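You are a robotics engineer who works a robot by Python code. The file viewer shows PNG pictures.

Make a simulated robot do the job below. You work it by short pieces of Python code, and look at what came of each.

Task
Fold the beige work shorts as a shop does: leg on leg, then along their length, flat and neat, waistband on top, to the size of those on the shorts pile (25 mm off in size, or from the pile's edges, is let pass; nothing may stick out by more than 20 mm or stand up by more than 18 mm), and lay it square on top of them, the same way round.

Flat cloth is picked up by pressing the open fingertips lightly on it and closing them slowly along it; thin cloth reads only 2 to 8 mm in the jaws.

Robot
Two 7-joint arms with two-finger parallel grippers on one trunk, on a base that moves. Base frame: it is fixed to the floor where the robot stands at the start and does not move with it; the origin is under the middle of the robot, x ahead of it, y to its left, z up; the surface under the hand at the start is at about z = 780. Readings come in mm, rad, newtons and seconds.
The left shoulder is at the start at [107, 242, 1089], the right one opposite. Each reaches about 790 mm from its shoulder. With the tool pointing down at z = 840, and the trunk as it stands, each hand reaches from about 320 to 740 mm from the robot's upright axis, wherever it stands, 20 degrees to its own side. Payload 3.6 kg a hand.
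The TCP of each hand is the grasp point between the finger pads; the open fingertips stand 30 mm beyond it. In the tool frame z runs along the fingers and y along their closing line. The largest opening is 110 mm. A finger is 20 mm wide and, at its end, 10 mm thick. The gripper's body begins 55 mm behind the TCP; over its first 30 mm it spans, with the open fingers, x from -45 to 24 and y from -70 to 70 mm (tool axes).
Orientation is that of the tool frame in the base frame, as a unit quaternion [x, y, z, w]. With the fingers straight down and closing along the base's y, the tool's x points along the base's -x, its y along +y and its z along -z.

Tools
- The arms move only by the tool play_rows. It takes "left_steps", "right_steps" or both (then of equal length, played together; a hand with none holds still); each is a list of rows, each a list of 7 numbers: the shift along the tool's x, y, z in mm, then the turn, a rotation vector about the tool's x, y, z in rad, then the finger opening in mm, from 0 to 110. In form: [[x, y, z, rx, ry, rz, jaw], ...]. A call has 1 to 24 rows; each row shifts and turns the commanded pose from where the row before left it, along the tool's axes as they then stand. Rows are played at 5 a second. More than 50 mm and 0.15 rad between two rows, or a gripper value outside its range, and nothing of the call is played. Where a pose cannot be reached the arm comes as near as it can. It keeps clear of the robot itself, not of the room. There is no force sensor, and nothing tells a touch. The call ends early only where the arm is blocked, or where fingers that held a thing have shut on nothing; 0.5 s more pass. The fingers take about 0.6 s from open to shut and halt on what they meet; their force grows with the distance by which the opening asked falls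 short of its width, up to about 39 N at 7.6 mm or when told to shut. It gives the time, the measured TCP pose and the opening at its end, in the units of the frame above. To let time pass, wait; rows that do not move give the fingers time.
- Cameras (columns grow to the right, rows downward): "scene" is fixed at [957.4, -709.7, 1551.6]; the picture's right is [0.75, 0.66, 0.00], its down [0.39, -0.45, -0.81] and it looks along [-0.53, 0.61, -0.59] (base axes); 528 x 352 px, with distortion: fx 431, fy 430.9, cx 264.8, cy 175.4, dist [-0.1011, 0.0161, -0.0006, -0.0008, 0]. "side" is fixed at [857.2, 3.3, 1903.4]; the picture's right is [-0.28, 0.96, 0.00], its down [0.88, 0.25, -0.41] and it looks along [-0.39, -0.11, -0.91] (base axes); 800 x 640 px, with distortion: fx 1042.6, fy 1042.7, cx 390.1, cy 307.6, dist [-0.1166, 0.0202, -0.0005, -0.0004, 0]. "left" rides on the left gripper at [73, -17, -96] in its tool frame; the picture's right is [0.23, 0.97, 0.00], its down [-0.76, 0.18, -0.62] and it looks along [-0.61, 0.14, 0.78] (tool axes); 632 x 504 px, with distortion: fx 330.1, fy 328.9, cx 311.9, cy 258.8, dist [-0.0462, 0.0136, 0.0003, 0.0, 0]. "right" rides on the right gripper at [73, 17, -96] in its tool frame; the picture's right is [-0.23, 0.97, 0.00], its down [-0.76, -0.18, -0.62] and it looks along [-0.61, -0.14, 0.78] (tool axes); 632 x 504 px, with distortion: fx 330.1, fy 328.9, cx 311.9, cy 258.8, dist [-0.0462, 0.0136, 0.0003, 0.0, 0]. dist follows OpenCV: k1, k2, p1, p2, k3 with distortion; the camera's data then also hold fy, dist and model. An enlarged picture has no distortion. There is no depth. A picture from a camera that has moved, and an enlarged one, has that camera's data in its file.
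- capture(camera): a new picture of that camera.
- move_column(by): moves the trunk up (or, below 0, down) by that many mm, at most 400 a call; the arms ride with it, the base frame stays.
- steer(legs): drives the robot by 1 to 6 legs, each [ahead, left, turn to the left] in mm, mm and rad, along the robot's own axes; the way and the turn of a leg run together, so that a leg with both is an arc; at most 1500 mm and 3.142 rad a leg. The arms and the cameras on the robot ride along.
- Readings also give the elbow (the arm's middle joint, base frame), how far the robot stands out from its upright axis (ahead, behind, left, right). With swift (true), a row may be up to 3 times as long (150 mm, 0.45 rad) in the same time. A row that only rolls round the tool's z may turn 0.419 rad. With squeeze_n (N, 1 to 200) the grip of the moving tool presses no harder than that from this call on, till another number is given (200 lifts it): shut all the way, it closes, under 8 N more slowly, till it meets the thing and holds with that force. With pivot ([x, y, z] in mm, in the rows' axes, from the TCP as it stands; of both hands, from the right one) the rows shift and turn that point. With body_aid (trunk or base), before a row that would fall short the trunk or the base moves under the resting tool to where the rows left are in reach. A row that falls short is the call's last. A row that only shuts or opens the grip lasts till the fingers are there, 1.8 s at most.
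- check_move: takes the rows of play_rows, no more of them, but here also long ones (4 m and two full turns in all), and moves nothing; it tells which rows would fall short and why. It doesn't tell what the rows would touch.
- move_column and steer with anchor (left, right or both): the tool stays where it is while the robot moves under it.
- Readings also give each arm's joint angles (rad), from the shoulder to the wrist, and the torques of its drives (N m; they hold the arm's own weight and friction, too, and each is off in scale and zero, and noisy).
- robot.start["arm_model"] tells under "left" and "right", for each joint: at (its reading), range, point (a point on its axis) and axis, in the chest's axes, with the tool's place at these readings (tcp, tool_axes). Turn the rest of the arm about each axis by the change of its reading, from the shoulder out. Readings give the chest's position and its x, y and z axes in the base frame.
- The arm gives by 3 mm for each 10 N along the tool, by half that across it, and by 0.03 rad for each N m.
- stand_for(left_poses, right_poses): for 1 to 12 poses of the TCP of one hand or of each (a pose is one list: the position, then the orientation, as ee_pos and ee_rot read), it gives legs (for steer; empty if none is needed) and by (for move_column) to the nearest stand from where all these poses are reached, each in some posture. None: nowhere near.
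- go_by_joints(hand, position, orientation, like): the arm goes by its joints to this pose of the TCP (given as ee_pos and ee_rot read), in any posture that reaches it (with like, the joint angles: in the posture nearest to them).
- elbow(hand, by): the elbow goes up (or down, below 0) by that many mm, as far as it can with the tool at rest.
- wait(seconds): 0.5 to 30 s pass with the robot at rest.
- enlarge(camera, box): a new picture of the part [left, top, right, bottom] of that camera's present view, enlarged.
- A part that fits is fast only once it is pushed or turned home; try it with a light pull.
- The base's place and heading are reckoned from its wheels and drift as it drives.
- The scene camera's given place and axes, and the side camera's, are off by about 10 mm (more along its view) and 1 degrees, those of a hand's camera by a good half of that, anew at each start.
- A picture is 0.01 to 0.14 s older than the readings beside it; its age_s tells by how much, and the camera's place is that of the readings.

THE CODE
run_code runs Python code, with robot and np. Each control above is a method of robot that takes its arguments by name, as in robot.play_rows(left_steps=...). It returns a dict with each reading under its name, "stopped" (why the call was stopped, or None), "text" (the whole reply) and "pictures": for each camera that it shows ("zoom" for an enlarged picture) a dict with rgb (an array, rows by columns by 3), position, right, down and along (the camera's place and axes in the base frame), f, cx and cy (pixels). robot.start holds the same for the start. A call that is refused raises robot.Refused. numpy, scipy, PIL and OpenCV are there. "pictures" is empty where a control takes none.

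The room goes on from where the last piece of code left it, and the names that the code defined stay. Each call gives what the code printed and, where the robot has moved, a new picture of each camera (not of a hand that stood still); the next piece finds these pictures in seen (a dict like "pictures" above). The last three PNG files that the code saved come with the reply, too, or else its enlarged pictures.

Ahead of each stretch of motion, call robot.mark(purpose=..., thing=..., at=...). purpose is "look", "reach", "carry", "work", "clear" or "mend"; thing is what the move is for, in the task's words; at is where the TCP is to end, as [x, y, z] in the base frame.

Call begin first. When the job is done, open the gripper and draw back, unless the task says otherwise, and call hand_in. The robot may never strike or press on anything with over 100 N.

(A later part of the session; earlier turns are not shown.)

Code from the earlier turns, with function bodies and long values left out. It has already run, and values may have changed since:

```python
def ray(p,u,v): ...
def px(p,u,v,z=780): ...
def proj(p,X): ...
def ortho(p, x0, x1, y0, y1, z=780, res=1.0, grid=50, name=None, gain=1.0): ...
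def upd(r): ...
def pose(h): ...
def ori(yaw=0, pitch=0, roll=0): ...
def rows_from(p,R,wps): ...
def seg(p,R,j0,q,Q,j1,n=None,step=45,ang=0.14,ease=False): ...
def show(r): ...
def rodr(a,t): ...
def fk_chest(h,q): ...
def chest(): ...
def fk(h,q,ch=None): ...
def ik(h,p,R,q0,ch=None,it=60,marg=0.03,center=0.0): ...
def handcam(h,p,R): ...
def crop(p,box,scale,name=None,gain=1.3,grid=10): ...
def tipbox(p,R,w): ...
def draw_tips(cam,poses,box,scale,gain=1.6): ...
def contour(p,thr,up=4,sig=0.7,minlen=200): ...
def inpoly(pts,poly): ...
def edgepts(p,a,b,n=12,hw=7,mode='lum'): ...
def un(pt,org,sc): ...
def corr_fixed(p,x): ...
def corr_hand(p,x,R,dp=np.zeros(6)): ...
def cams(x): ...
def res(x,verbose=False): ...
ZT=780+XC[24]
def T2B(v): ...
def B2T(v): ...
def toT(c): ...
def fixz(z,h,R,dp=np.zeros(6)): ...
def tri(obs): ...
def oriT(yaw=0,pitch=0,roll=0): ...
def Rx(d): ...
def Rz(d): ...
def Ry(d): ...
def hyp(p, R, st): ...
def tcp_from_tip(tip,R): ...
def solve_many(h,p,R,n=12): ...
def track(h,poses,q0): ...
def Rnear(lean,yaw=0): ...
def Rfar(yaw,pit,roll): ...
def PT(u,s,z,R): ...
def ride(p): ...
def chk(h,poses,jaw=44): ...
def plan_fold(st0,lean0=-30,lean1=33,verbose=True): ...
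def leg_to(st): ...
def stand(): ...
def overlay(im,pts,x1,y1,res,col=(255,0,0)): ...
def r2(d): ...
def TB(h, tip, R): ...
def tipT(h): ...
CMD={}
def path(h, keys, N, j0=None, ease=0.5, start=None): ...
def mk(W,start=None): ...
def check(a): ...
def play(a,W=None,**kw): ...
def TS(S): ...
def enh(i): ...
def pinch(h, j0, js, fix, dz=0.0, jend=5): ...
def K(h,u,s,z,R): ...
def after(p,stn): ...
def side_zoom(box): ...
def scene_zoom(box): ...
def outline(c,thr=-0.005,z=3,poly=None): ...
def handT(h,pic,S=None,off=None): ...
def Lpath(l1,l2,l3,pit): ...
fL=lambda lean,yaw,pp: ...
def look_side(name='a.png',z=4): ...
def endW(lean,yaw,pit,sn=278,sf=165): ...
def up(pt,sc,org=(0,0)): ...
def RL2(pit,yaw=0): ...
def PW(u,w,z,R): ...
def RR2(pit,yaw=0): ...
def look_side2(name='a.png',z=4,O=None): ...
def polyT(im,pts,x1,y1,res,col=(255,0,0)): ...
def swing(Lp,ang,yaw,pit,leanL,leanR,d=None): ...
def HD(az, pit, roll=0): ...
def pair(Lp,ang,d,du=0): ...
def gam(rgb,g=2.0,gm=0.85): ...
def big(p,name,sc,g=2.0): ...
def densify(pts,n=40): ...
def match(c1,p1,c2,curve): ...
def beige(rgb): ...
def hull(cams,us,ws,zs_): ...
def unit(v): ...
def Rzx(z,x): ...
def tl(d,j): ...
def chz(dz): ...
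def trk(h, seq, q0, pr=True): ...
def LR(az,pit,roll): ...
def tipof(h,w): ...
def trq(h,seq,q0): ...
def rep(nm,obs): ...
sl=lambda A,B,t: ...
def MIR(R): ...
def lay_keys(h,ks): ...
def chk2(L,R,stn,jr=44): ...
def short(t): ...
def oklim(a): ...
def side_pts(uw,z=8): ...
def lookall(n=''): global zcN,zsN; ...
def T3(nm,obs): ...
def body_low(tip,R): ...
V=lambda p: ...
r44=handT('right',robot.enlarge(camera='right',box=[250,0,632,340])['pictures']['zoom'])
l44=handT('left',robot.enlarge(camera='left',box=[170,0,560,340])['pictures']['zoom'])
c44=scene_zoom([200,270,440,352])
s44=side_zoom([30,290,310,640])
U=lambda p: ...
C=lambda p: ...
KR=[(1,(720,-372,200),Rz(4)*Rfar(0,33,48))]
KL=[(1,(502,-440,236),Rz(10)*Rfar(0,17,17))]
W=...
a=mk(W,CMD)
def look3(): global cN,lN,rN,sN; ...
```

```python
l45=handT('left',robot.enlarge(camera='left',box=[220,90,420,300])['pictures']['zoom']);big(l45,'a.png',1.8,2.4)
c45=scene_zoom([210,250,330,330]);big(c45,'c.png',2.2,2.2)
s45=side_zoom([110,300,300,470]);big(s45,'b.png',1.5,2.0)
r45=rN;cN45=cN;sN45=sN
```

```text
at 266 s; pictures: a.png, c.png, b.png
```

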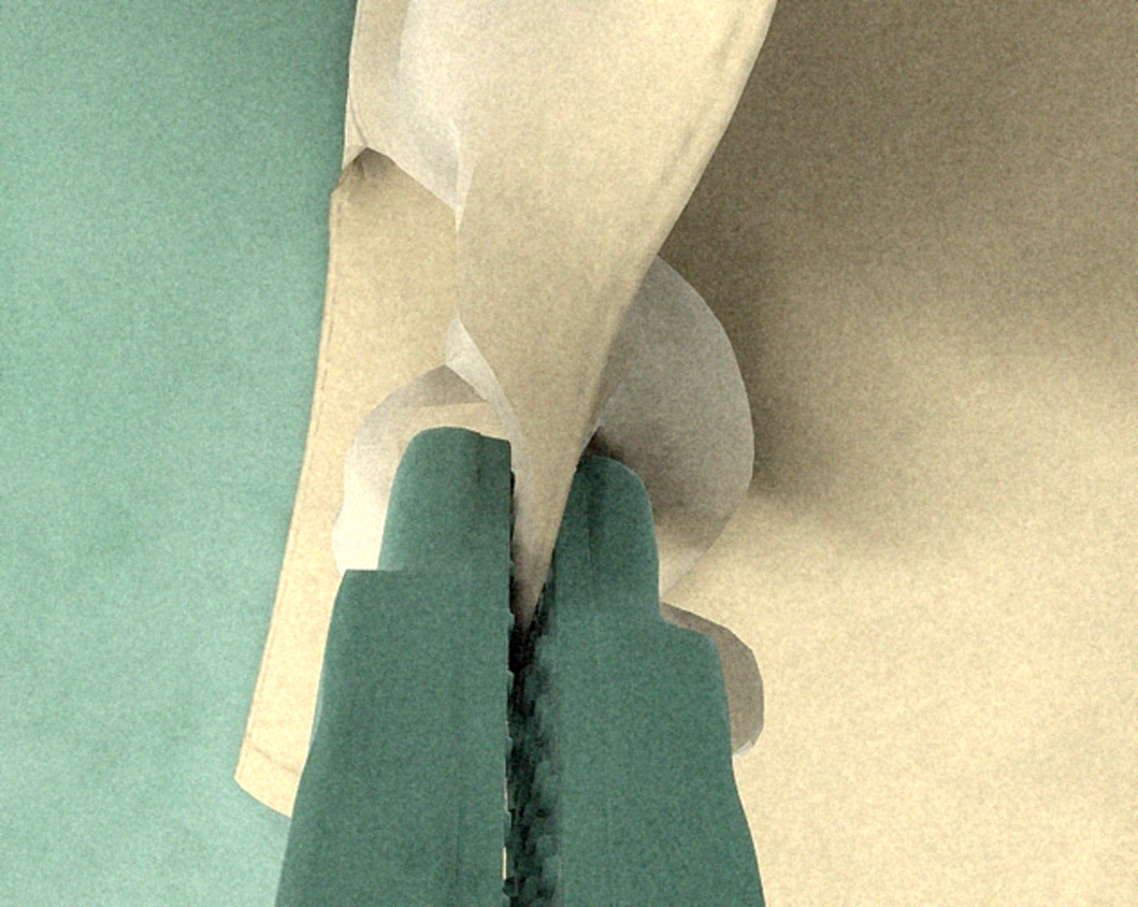

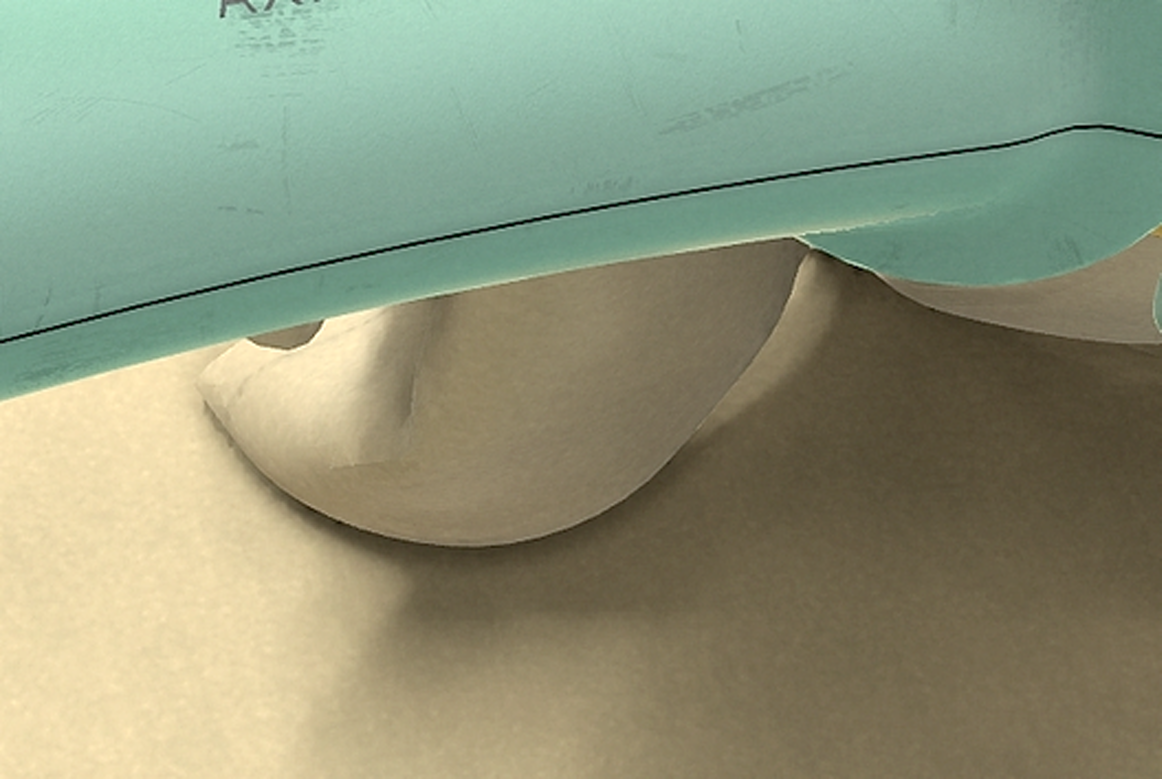

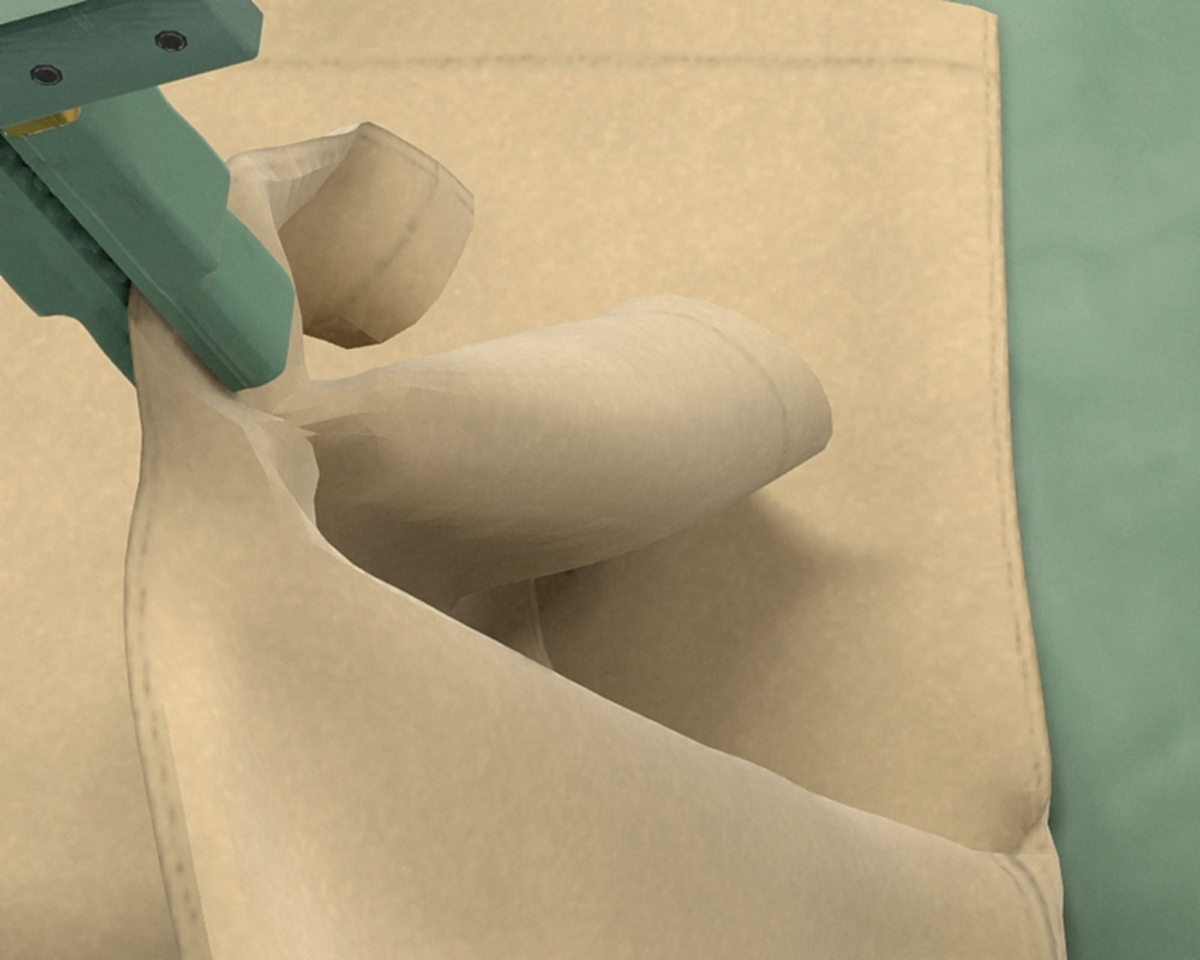

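```python
KR=[(0.22,(718,-322,183),Rz(1)*Rfar(0,36,60)),(0.5,(722,-393,158),Rz(5)*Rfar(0,31,48)),(0.76,(726,-452,107),Rz(10)*Rfar(0,29,42)),(1,(728,-481,48),Rz(12)*Rfar(0,30,40))]
KL=[(0.22,(503,-402,247),Rz(10)*Rfar(0,18,16)),(0.5,(508,-440,231),Rz(10)*Rfar(0,18,18)),(0.76,(524,-482,203),Rz(10)*Rfar(0,17,22)),(1,(540,-510,180),Rz(10)*Rfar(0,16,25))]
W={'right':path('right',[(t,*TB('right',p,R),0) for t,p,R in KR],21,j0=0,start=CMD['right'],ease=0.35),'left':path('left',[(t,*TB('left',p,R),0) for t,p,R in KL],21,j0=0,start=CMD['left'],ease=0.35)}
for wr,wl in zip(W['right'],W['left']):
    a_,b_=tipof('right',wr),tipof('left',wl)
    print(a_.round(),b_.round(),'r',np.hypot(a_[1]+302,a_[2]).round(),'rl',np.linalg.norm(b_-[508,-320,0]).round(),'chord',np.linalg.norm(a_-b_).round())
a=mk(W,CMD);print(oklim(a),check(a))
```

```text
[ 719. -361.  197.] [ 502. -432.  238.] r 206.0 rl 263.0 chord 232.0
[ 719. -349.  194.] [ 502. -423.  241.] r 200.0 rl 262.0 chord 234.0
[ 718. -337.  191.] [ 502. -415.  243.] r 194.0 rl 261.0 chord 235.0
[ 718. -328.  188.] [ 503. -408.  245.] r 189.0 rl 261.0 chord 237.0
[ 718. -322.  184.] [ 503. -403.  247.] r 185.0 rl 260.0 chord 238.0
[ 718. -324.  181.] [ 503. -402.  247.] r 182.0 rl 260.0 chord 238.0
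[ 719. -332.  177.] [ 504. -406.  246.] r 180.0 rl 260.0 chord 237.0
[ 719. -346.  173.] [ 504. -413.  243.] r 179.0 rl 260.0 chord 236.0
[ 720. -364.  168.] [ 505. -423.  239.] r 179.0 rl 260.0 chord 234.0
[ 721. -384.  162.] [ 507. -434.  234.] r 181.0 rl 260.0 chord 232.0
[ 723. -402.  154.] [ 509. -445.  228.] r 183.0 rl 260.0 chord 230.0
[ 723. -417.  144.] [ 512. -456.  222.] r 185.0 rl 260.0 chord 228.0
[ 724. -430.  133.] [ 516. -465.  216.] r 185.0 rl 260.0 chord 227.0
[ 725. -441.  122.] [ 520. -473.  210.] r 185.0 rl 260.0 chord 226.0
[ 726. -450.  110.] [ 523. -480.  204.] r 184.0 rl 260.0 chord 226.0
[ 726. -458.   98.] [ 527. -487.  199.] r 184.0 rl 260.0 chord 226.0
[ 727. -464.   86.] [ 530. -493.  194.] r 183.0 rl 261.0 chord 227.0
[ 727. -469.   76.] [ 533. -498.  190.] r 183.0 rl 262.0 chord 228.0
[ 728. -474.   66.] [ 535. -502.  186.] r 184.0 rl 262.0 chord 229.0
[ 728. -478.   56.] [ 538. -506.  183.] r 184.0 rl 263.0 chord 230.0
[ 728. -481.   48.] [ 540. -510.  180.] r 185.0 rl 264.0 chord 232.0
right 21 max step 19.9 0.073
left 21 max step 13.2 0.016
every row is in reach
True True
at 266 s; pictures: scene, side
```

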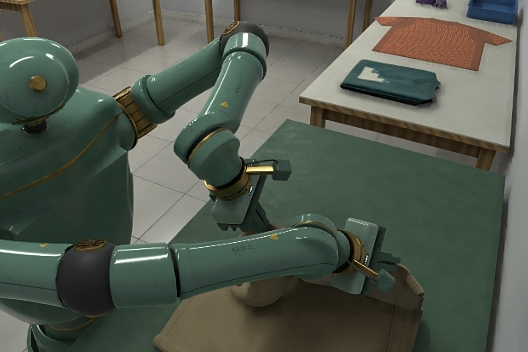

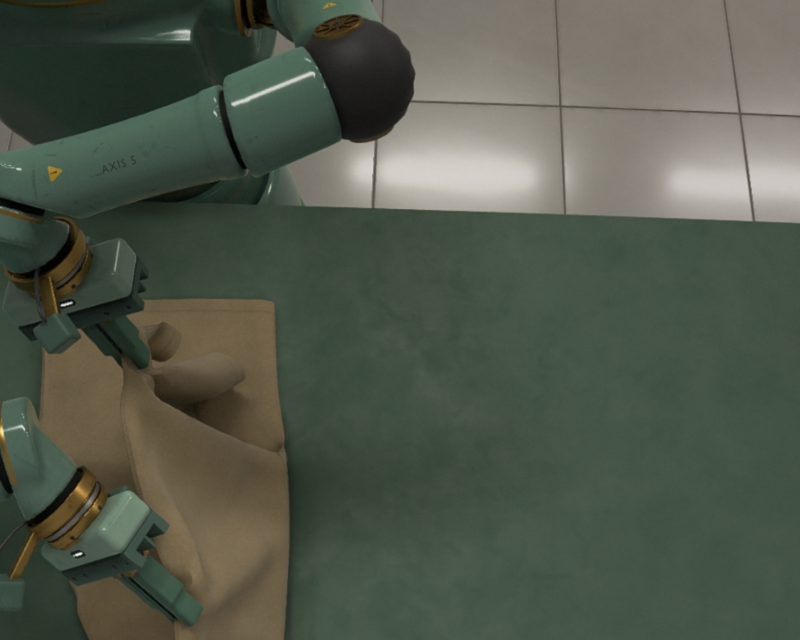

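```python
WW=W
W={h:WW[h][:6] for h in WW}
robot.mark(purpose='mend',thing='beige work shorts: re-lay the top half on its centre fold',at=list(map(float,TB('right',(728,-489,16),Rz(12)*Rfar(0,30,40))[0])))
a=mk(W,CMD)
r=play(a,W);look3()
```

```text
right 6 max step 12.3 0.053
left 6 max step 9.0 0.005
stopped None t 267.5 chest [223.6, -526.2, 1093.3]
right tip [ 718.2 -324.6  180.7] width 3.4 q [1.943, -0.283, -2.073, 0.71, -1.19, 0.206, 1.262] tau [19.38, 1.63, 3.8, -4.09, -0.04, -0.88, -0.02]
   off from aim [ 0. -1. -0.] [-0.005  0.     0.001]
left tip [ 503.3 -402.8  246.5] width 2.5 q [2.463, 0.452, -1.868, 1.888, 2.464, -2.04, -1.014] tau [18.26, -0.31, 4.03, -1.72, -0.08, -0.29, -0.06]
   off from aim [ 0.1 -0.9 -0.4] [ 0.002 -0.002  0.003]
at 268 s; pictures: scene, right, left, side, a.png, c.png, b.png
```

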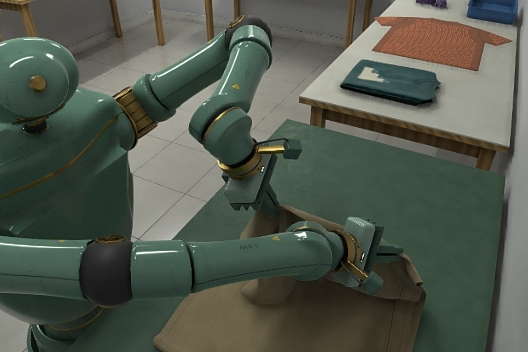

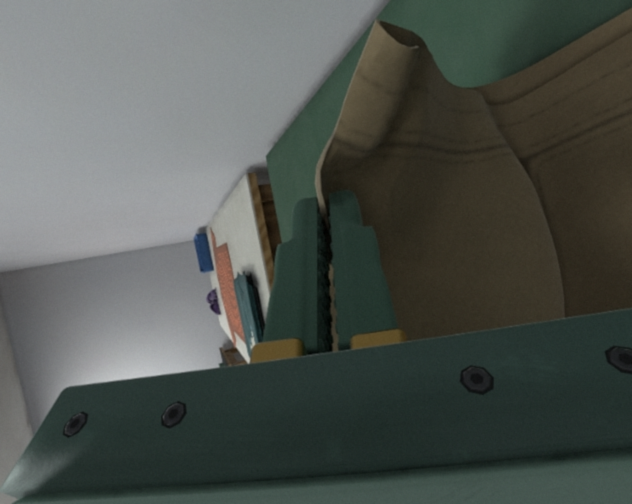

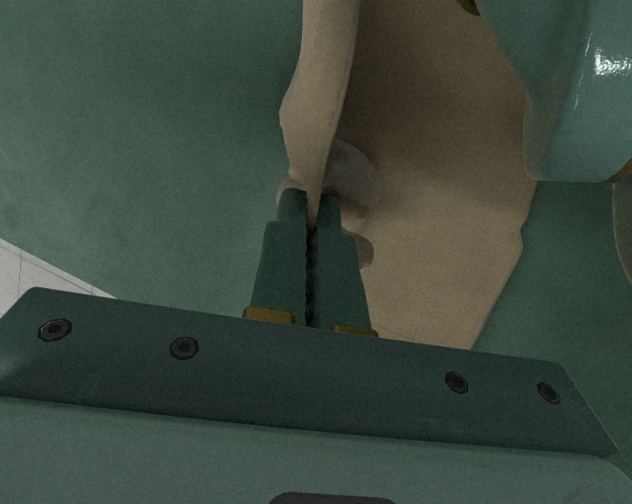

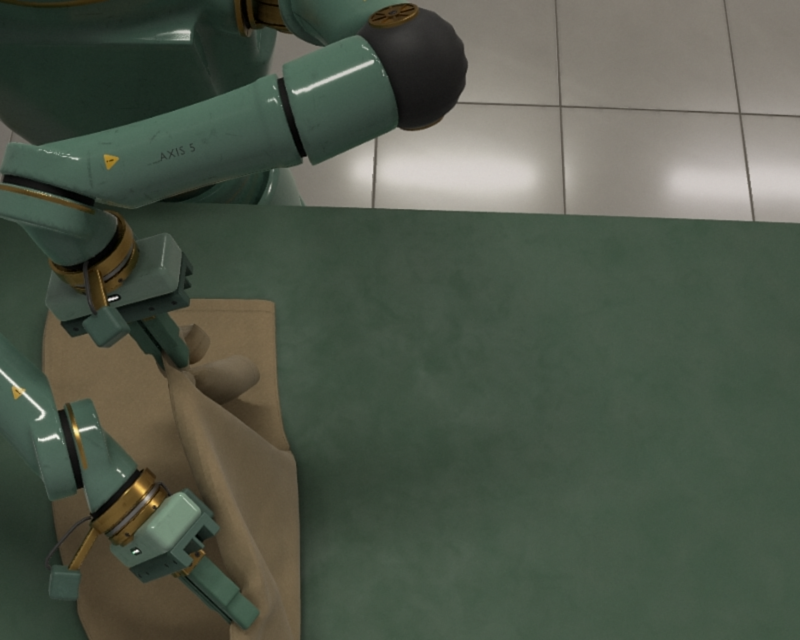

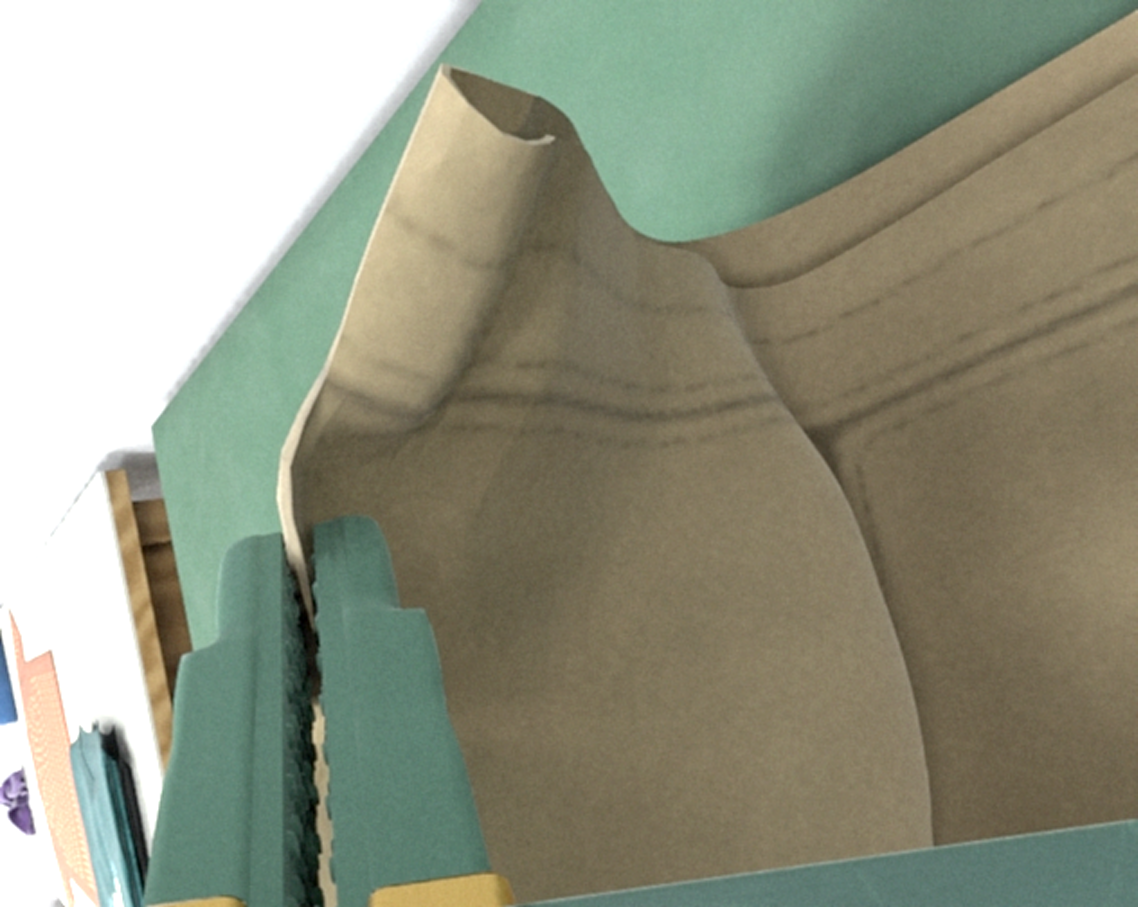

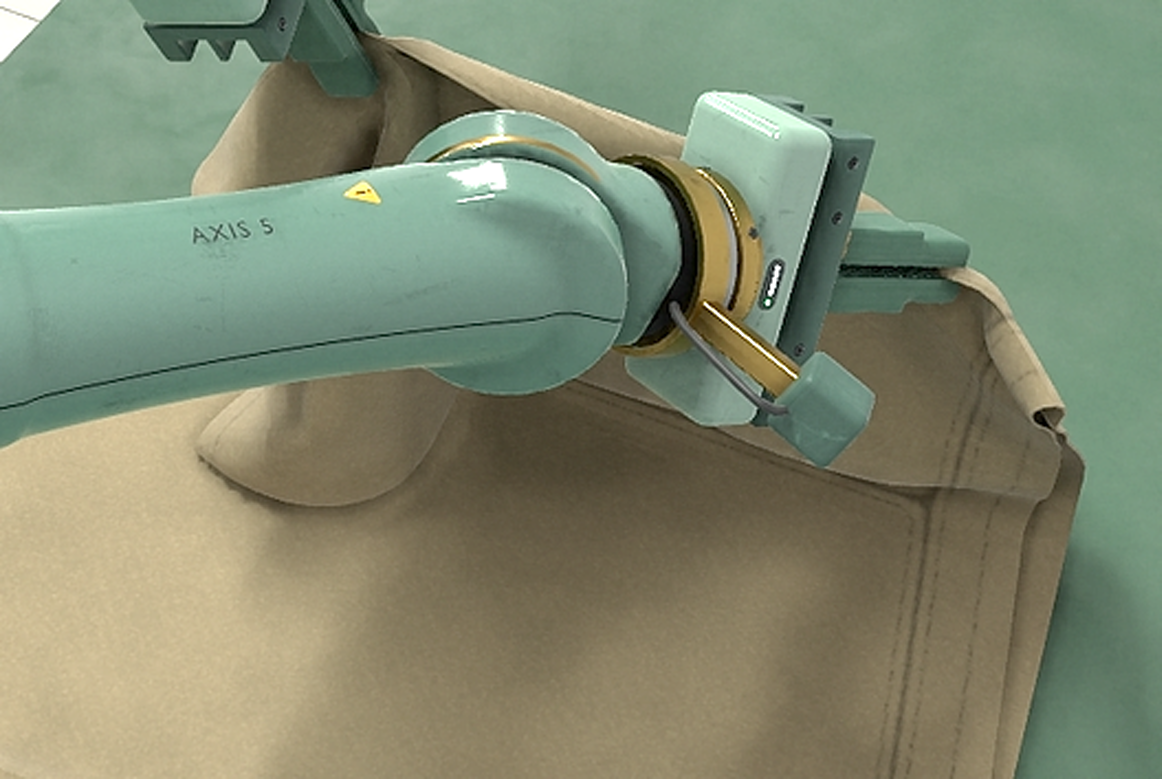

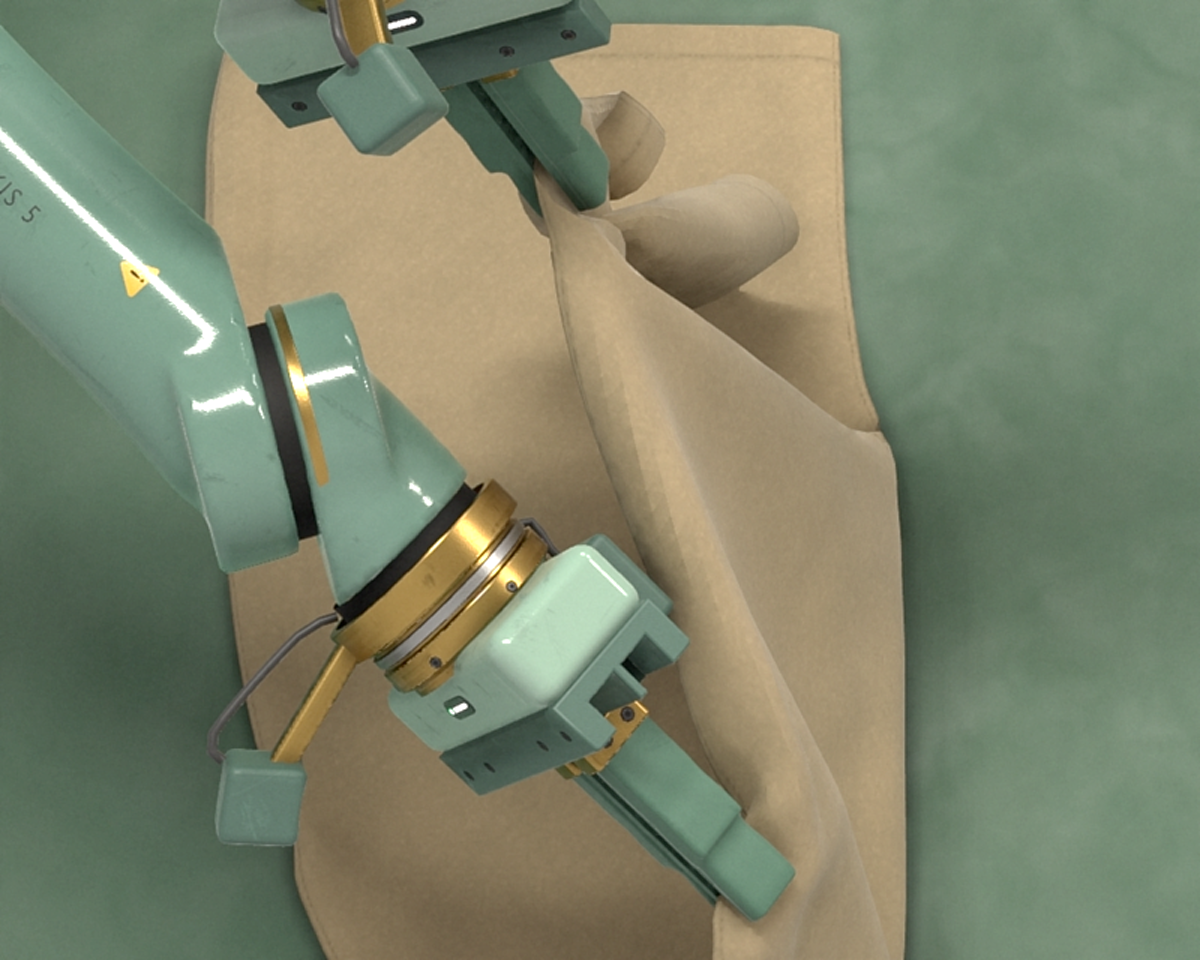

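```python
KR=[(0.33,(721,-392,163),Rz(5)*Rfar(0,31,48)),(0.68,(726,-455,107),Rz(10)*Rfar(0,29,42)),(1,(728,-483,46),Rz(12)*Rfar(0,30,40))]
KL=[(0.33,(507,-440,231),Rz(10)*Rfar(0,18,18)),(0.68,(522,-482,203),Rz(10)*Rfar(0,17,22)),(1,(538,-510,180),Rz(10)*Rfar(0,16,25))]
W={'right':path('right',[(t,*TB('right',p,R),0) for t,p,R in KR],16,j0=0,start=CMD['right'],ease=0.5),'left':path('left',[(t,*TB('left',p,R),0) for t,p,R in KL],16,j0=0,start=CMD['left'],ease=0.5)}
for wr,wl in list(zip(W['right'],W['left']))[::2]:
    a_,b_=tipof('right',wr),tipof('left',wl)
    print(a_.round(),b_.round(),'r',np.hypot(a_[1]+302,a_[2]).round(),'rl',np.linalg.norm(b_-[508,-320,0]).round(),'chord',np.linalg.norm(a_-b_).round())
a=mk(W,CMD)
if oklim(a) and check(a):
    r=play(a,W)
    rN=handT('right',robot.enlarge(camera='right',box=[130,0,560,340])['pictures']['zoom']);big(rN,'a.png',1.8,2.2)
    cN=scene_zoom([200,270,440,352]);big(cN,'c.png',2.2,1.8)
    sN=side_zoom([30,290,310,640]);big(sN,'b.png',1.5,1.7)
```

```text
[ 718. -331.  180.] [ 503. -406.  245.] r 182.0 rl 260.0 chord 237.0
[ 719. -352.  176.] [ 504. -417.  241.] r 183.0 rl 260.0 chord 234.0
[ 720. -379.  169.] [ 506. -432.  235.] r 185.0 rl 260.0 chord 231.0
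[ 722. -410.  152.] [ 510. -451.  225.] r 187.0 rl 260.0 chord 228.0
[ 725. -440.  126.] [ 517. -471.  211.] r 187.0 rl 260.0 chord 227.0
[ 727. -461.   97.] [ 525. -487.  199.] r 187.0 rl 260.0 chord 228.0
[ 728. -474.   72.] [ 531. -499.  189.] r 186.0 rl 262.0 chord 230.0
[ 728. -481.   53.] [ 536. -507.  182.] r 186.0 rl 263.0 chord 233.0
right 16 max step 19.6 0.053
left 16 max step 12.9 0.018
every row is in reach
stopped None t 272.0 chest [223.3, -526.2, 1093.3]
right tip [ 727.1 -483.7   47.2] width 3.4 q [1.71, 0.058, -1.826, 0.778, -1.145, 0.632, 0.237] tau [20.16, 0.05, 4.32, -1.8, -0.02, -0.72, -0.11]
   off from aim [-0.8 -0.7  1.3] [-0.002  0.002 -0.001]
left tip [ 538.  -510.4  179.9] width 2.5 q [2.279, -0.019, -1.946, 1.436, 2.484, -2.084, -1.011] tau [20.65, 3.07, 4.05, -1.76, -0.15, -0.42, -0.17]
   off from aim [-0.  -0.3 -0. ] [-0.004 -0.    -0.003]
at 272 s; pictures: scene, right, left, side, a.png, c.png, b.png
```

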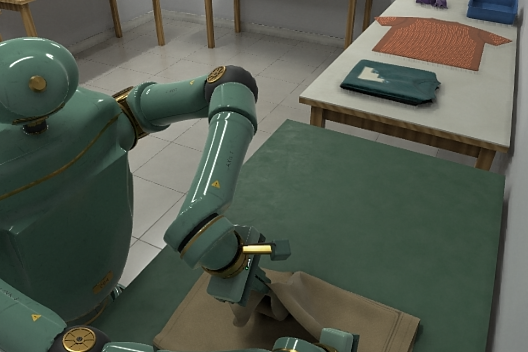

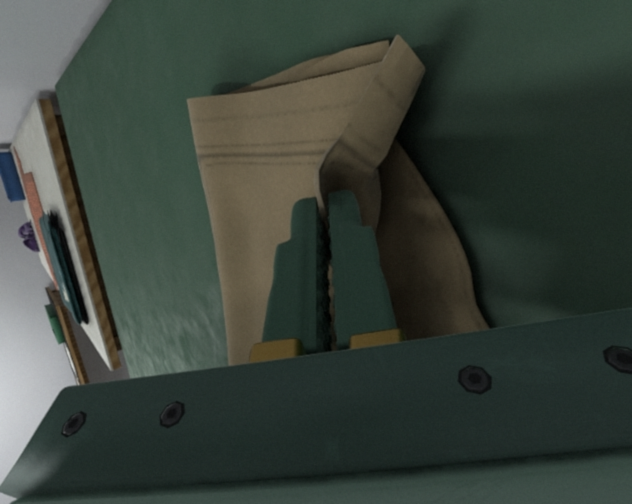

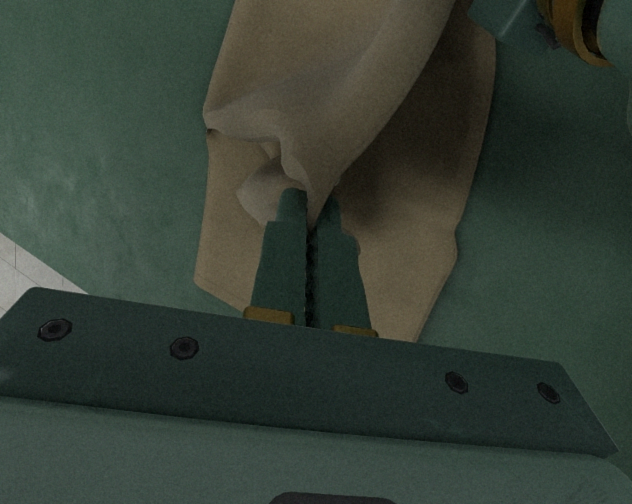

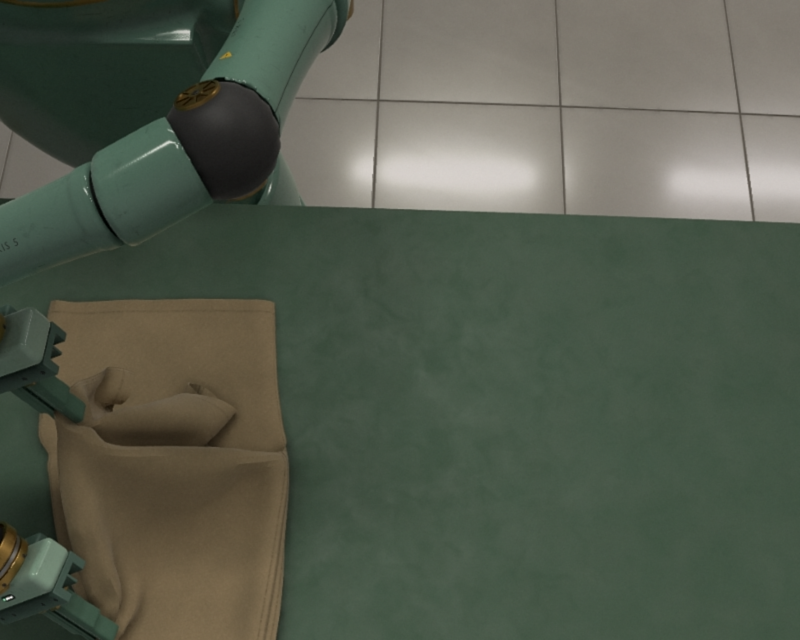

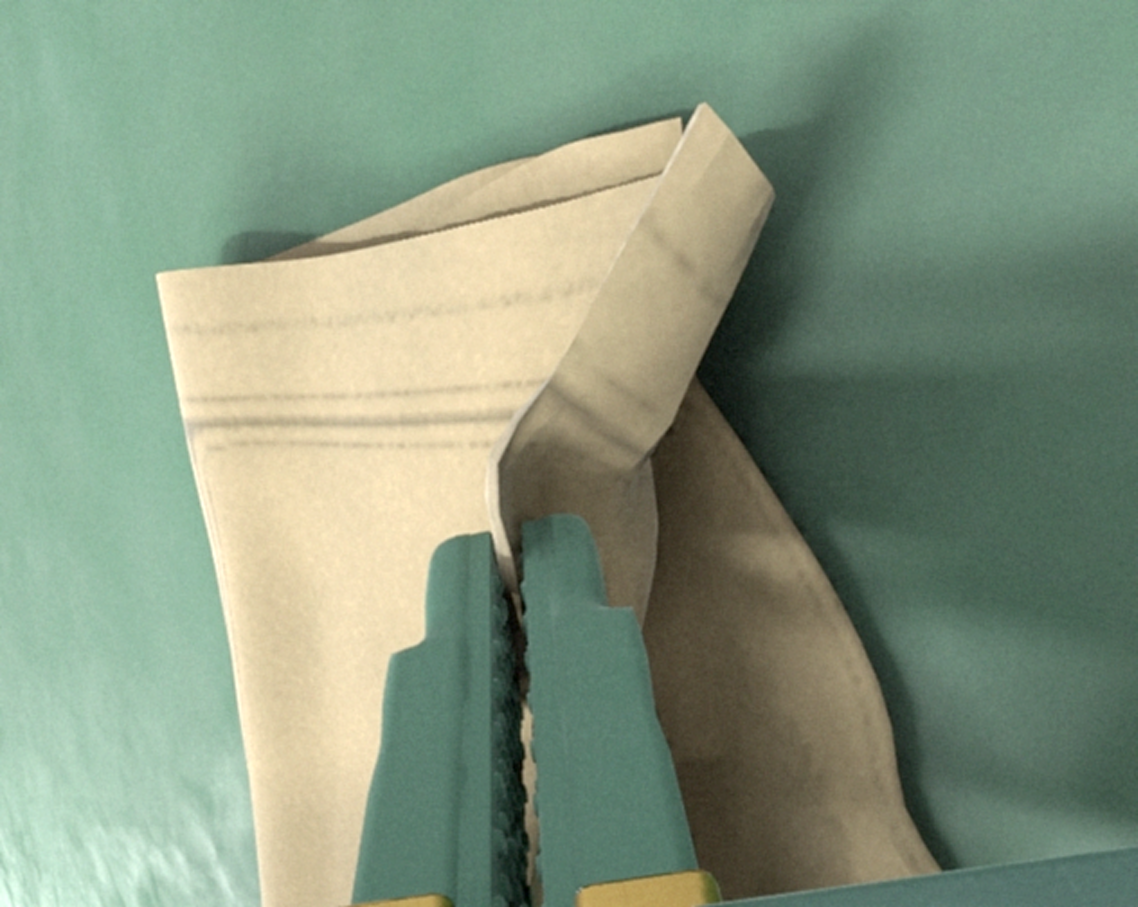

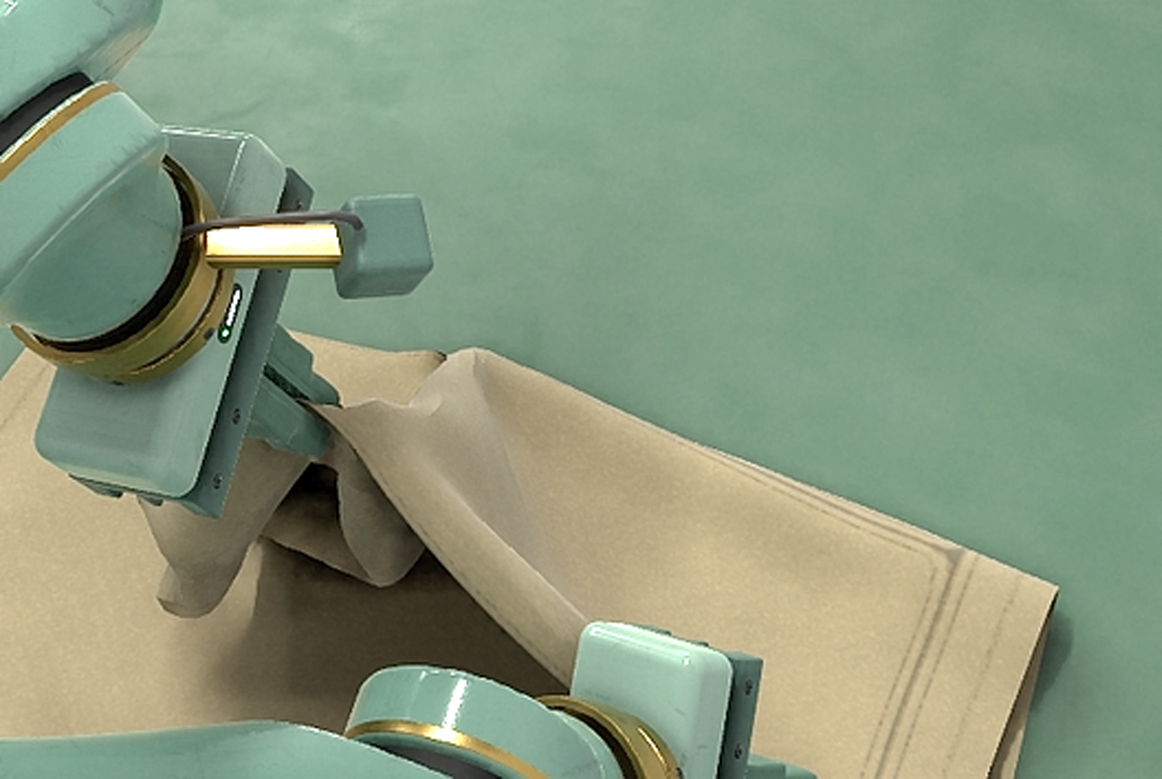

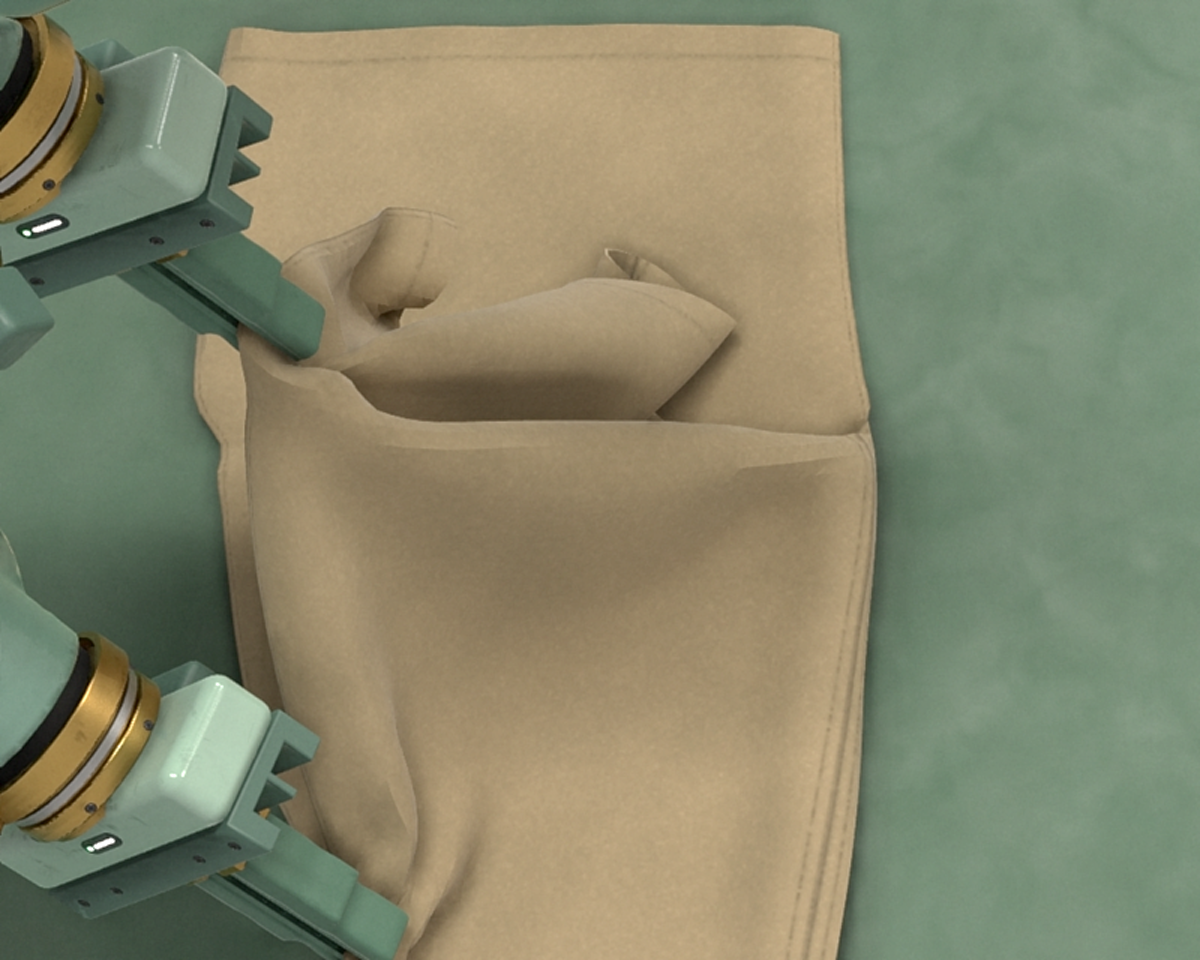

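```python
U=lambda p:up(p,1.8);C=lambda p:up(p,2.2);V=lambda p:up(p,1.5)
T3('apex top',[(rN,U((157,274))),(cN,C((1058,587)))])
T3('seam x band',[(rN,U((192,427))),(cN,C((955,562)))])
print('B corner',px(rN,*U((680,118)),z=ZT+4).round())
for z in (8,14):print('A top edge z',z,[px(rN,*U(p),z=ZT+z)[:2].round() for p in [(400,237),(520,210),(660,174)]],[px(cN,*C(p),z=ZT+z)[:2].round() for p in [(1030,680),(1003,778)]])
for z in (8,14):print('A band seam z',z,[px(rN,*U(p),z=ZT+z)[:2].round() for p in [(350,420),(510,414)]])
for z in (8,14,20,30):print('valley',z,[px(rN,*U(p),z=ZT+z)[:2].round() for p in [(773,195),(650,455),(655,560)]])
for z in (30,40,50):print('corner',z,[px(rN,*U(p),z=ZT+z)[:2].round() for p in [(703,103),(550,385)]])
print('B edge',[px(rN,*U(p),z=ZT+3)[:2].round() for p in [(697,380),(760,480),(840,600),(885,720),(905,810),(940,868)]])
print('apex side',[px(sN,*V(p),z=ZT+13)[:2].round() for p in [(868,430),(876,520),(868,680),(855,820),(838,958)]])
print('seam side',[px(sN,*V(p),z=ZT+24)[:2].round() for p in [(858,520),(855,680),(835,820),(812,958)]])
lookall()
```

```text
apex top [ 797. -347.   37.] [0.8, 0.5]
seam x band [ 757. -355.   37.] [0.9, 0.4]
B corner [ 800. -486.  786.]
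A top edge z 8 [array([ 796., -413.]), array([ 793., -451.]), array([ 792., -484.])] [array([ 798., -374.]), array([ 797., -422.])]
A top edge z 14 [array([ 794., -420.]), array([ 791., -457.]), array([ 790., -489.])] [array([ 797., -378.]), array([ 797., -426.])]
A band seam z 8 [array([ 757., -387.]), array([ 755., -446.])]
A band seam z 14 [array([ 757., -395.]), array([ 755., -452.])]
valley 8 [array([ 784., -506.]), array([ 745., -482.]), array([ 725., -483.])]
valley 14 [array([ 782., -509.]), array([ 745., -486.]), array([ 726., -488.])]
valley 20 [array([ 781., -512.]), array([ 745., -491.]), array([ 727., -492.])]
valley 30 [array([ 778., -517.]), array([ 746., -498.]), array([ 729., -499.])]
corner 30 [array([ 792., -507.]), array([ 758., -477.])]
corner 40 [array([ 788., -513.]), array([ 757., -486.])]
corner 50 [array([ 785., -519.]), array([ 757., -495.])]
B edge [array([ 758., -489.]), array([ 740., -502.]), array([ 720., -518.]), array([ 700., -527.]), array([ 684., -532.]), array([ 675., -538.])]
apex side [array([ 515., -329.]), array([ 552., -323.]), array([ 616., -322.]), array([ 670., -323.]), array([ 722., -325.])]
seam side [array([ 555., -329.]), array([ 619., -326.]), array([ 672., -329.]), array([ 723., -334.])]
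at 272 s; pictures: a.png, c.png
```

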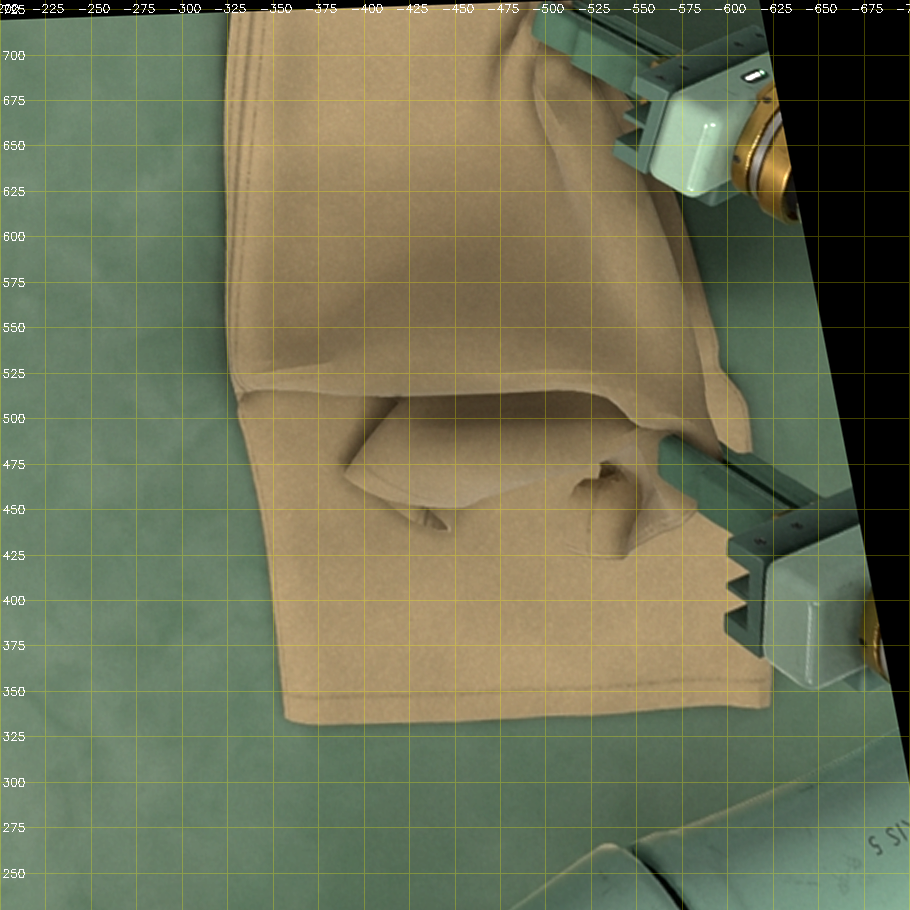

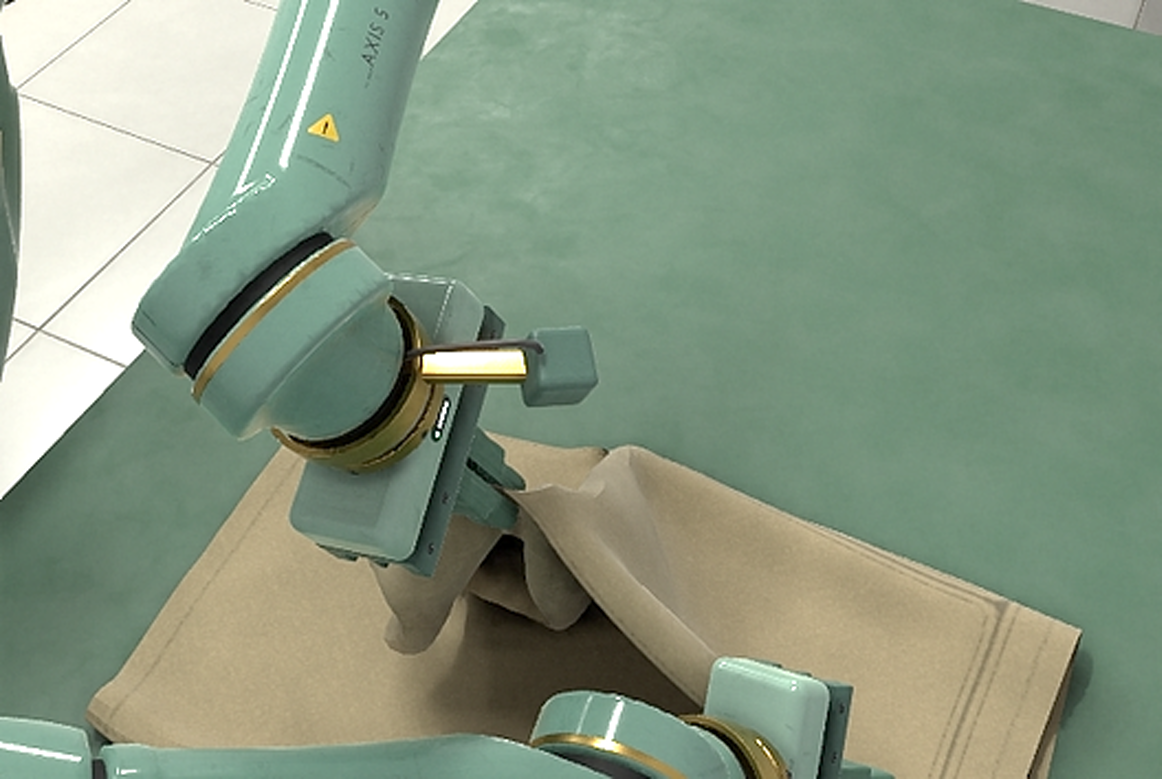

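```python
Rd=Rz(12)*Rfar(0,30,43)
print('body',body_low((729,-499,16),Rd))
W1=path('right',[(0.5,*TB('right',(729,-494,31),Rz(12)*Rfar(0,30,42)),0),(1,*TB('right',(729,-499,17),Rd),0)],4,j0=0,start=CMD['right'])
p1,Q1=W1[-1][:2]
W2=[(p1+Q1.apply([0,-(j-3.4)/2,0]),Q1,j) for j in (12,22)]
t2=tipof('right',W2[-1]);print(t2)
W3=path('right',[(0.45,*TB('right',t2+[-10,-30,6],Rd),26),(1,*TB('right',t2+[-40,-75,30],Rz(8)*Rfar(0,25,46)),34)],6,j0=22,start=W2[-1][:2],ease=0.3)
WR=W1+W2+W3
WL=path('left',[(1,*TB('left',(548,-515,172),Rz(10)*Rfar(0,16,25)),0)],4,j0=0,start=CMD['left'])
WL=WL+[WL[-1]]*(len(WR)-len(WL))
W={'right':WR,'left':WL}
a=mk(W,CMD)
robot.mark(purpose='mend',thing='beige work shorts: lay the waist edge down and let go',at=list(map(float,WR[-1][0])))
if oklim(a) and check(a):
    r=play(a,W)
    rN=handT('right',robot.enlarge(camera='right',box=[130,0,560,340])['pictures']['zoom']);big(rN,'a.png',1.8,2.2)
    cN=scene_zoom([200,270,440,352]);big(cN,'c.png',2.2,1.8)
    sN=side_zoom([30,290,310,640]);big(sN,'b.png',1.5,1.7)
```

```text
body 5.6411817132825774
[ 727.586 -492.347   23.343]
right 12 max step 19.3 0.03
left 12 max step 4.1 0.0
every row is in reach
stopped None t 275.2 chest [223.5, -526.2, 1093.3]
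right tip [ 687.7 -568.4   53.8] width 33.7 q [1.733, 0.419, -1.81, 1.208, -1.126, 0.576, 0.307] tau [19.76, -0.63, 6.95, -0.77, 0.23, -0.5, -0.04]
   off from aim [ 0.1 -1.   0.6] [-0.004  0.    -0.001]
left tip [ 547.9 -515.5  172.2] width 2.5 q [2.248, -0.042, -1.948, 1.379, 2.459, -2.086, -1.035] tau [21.61, 3.0, 3.32, -1.23, -0.25, -0.51, -0.09]
   off from aim [-0.2 -0.4  0.3] [-0.002 -0.002 -0.003]
at 275 s; pictures: scene, right, left, side, a.png, c.png, b.png
```

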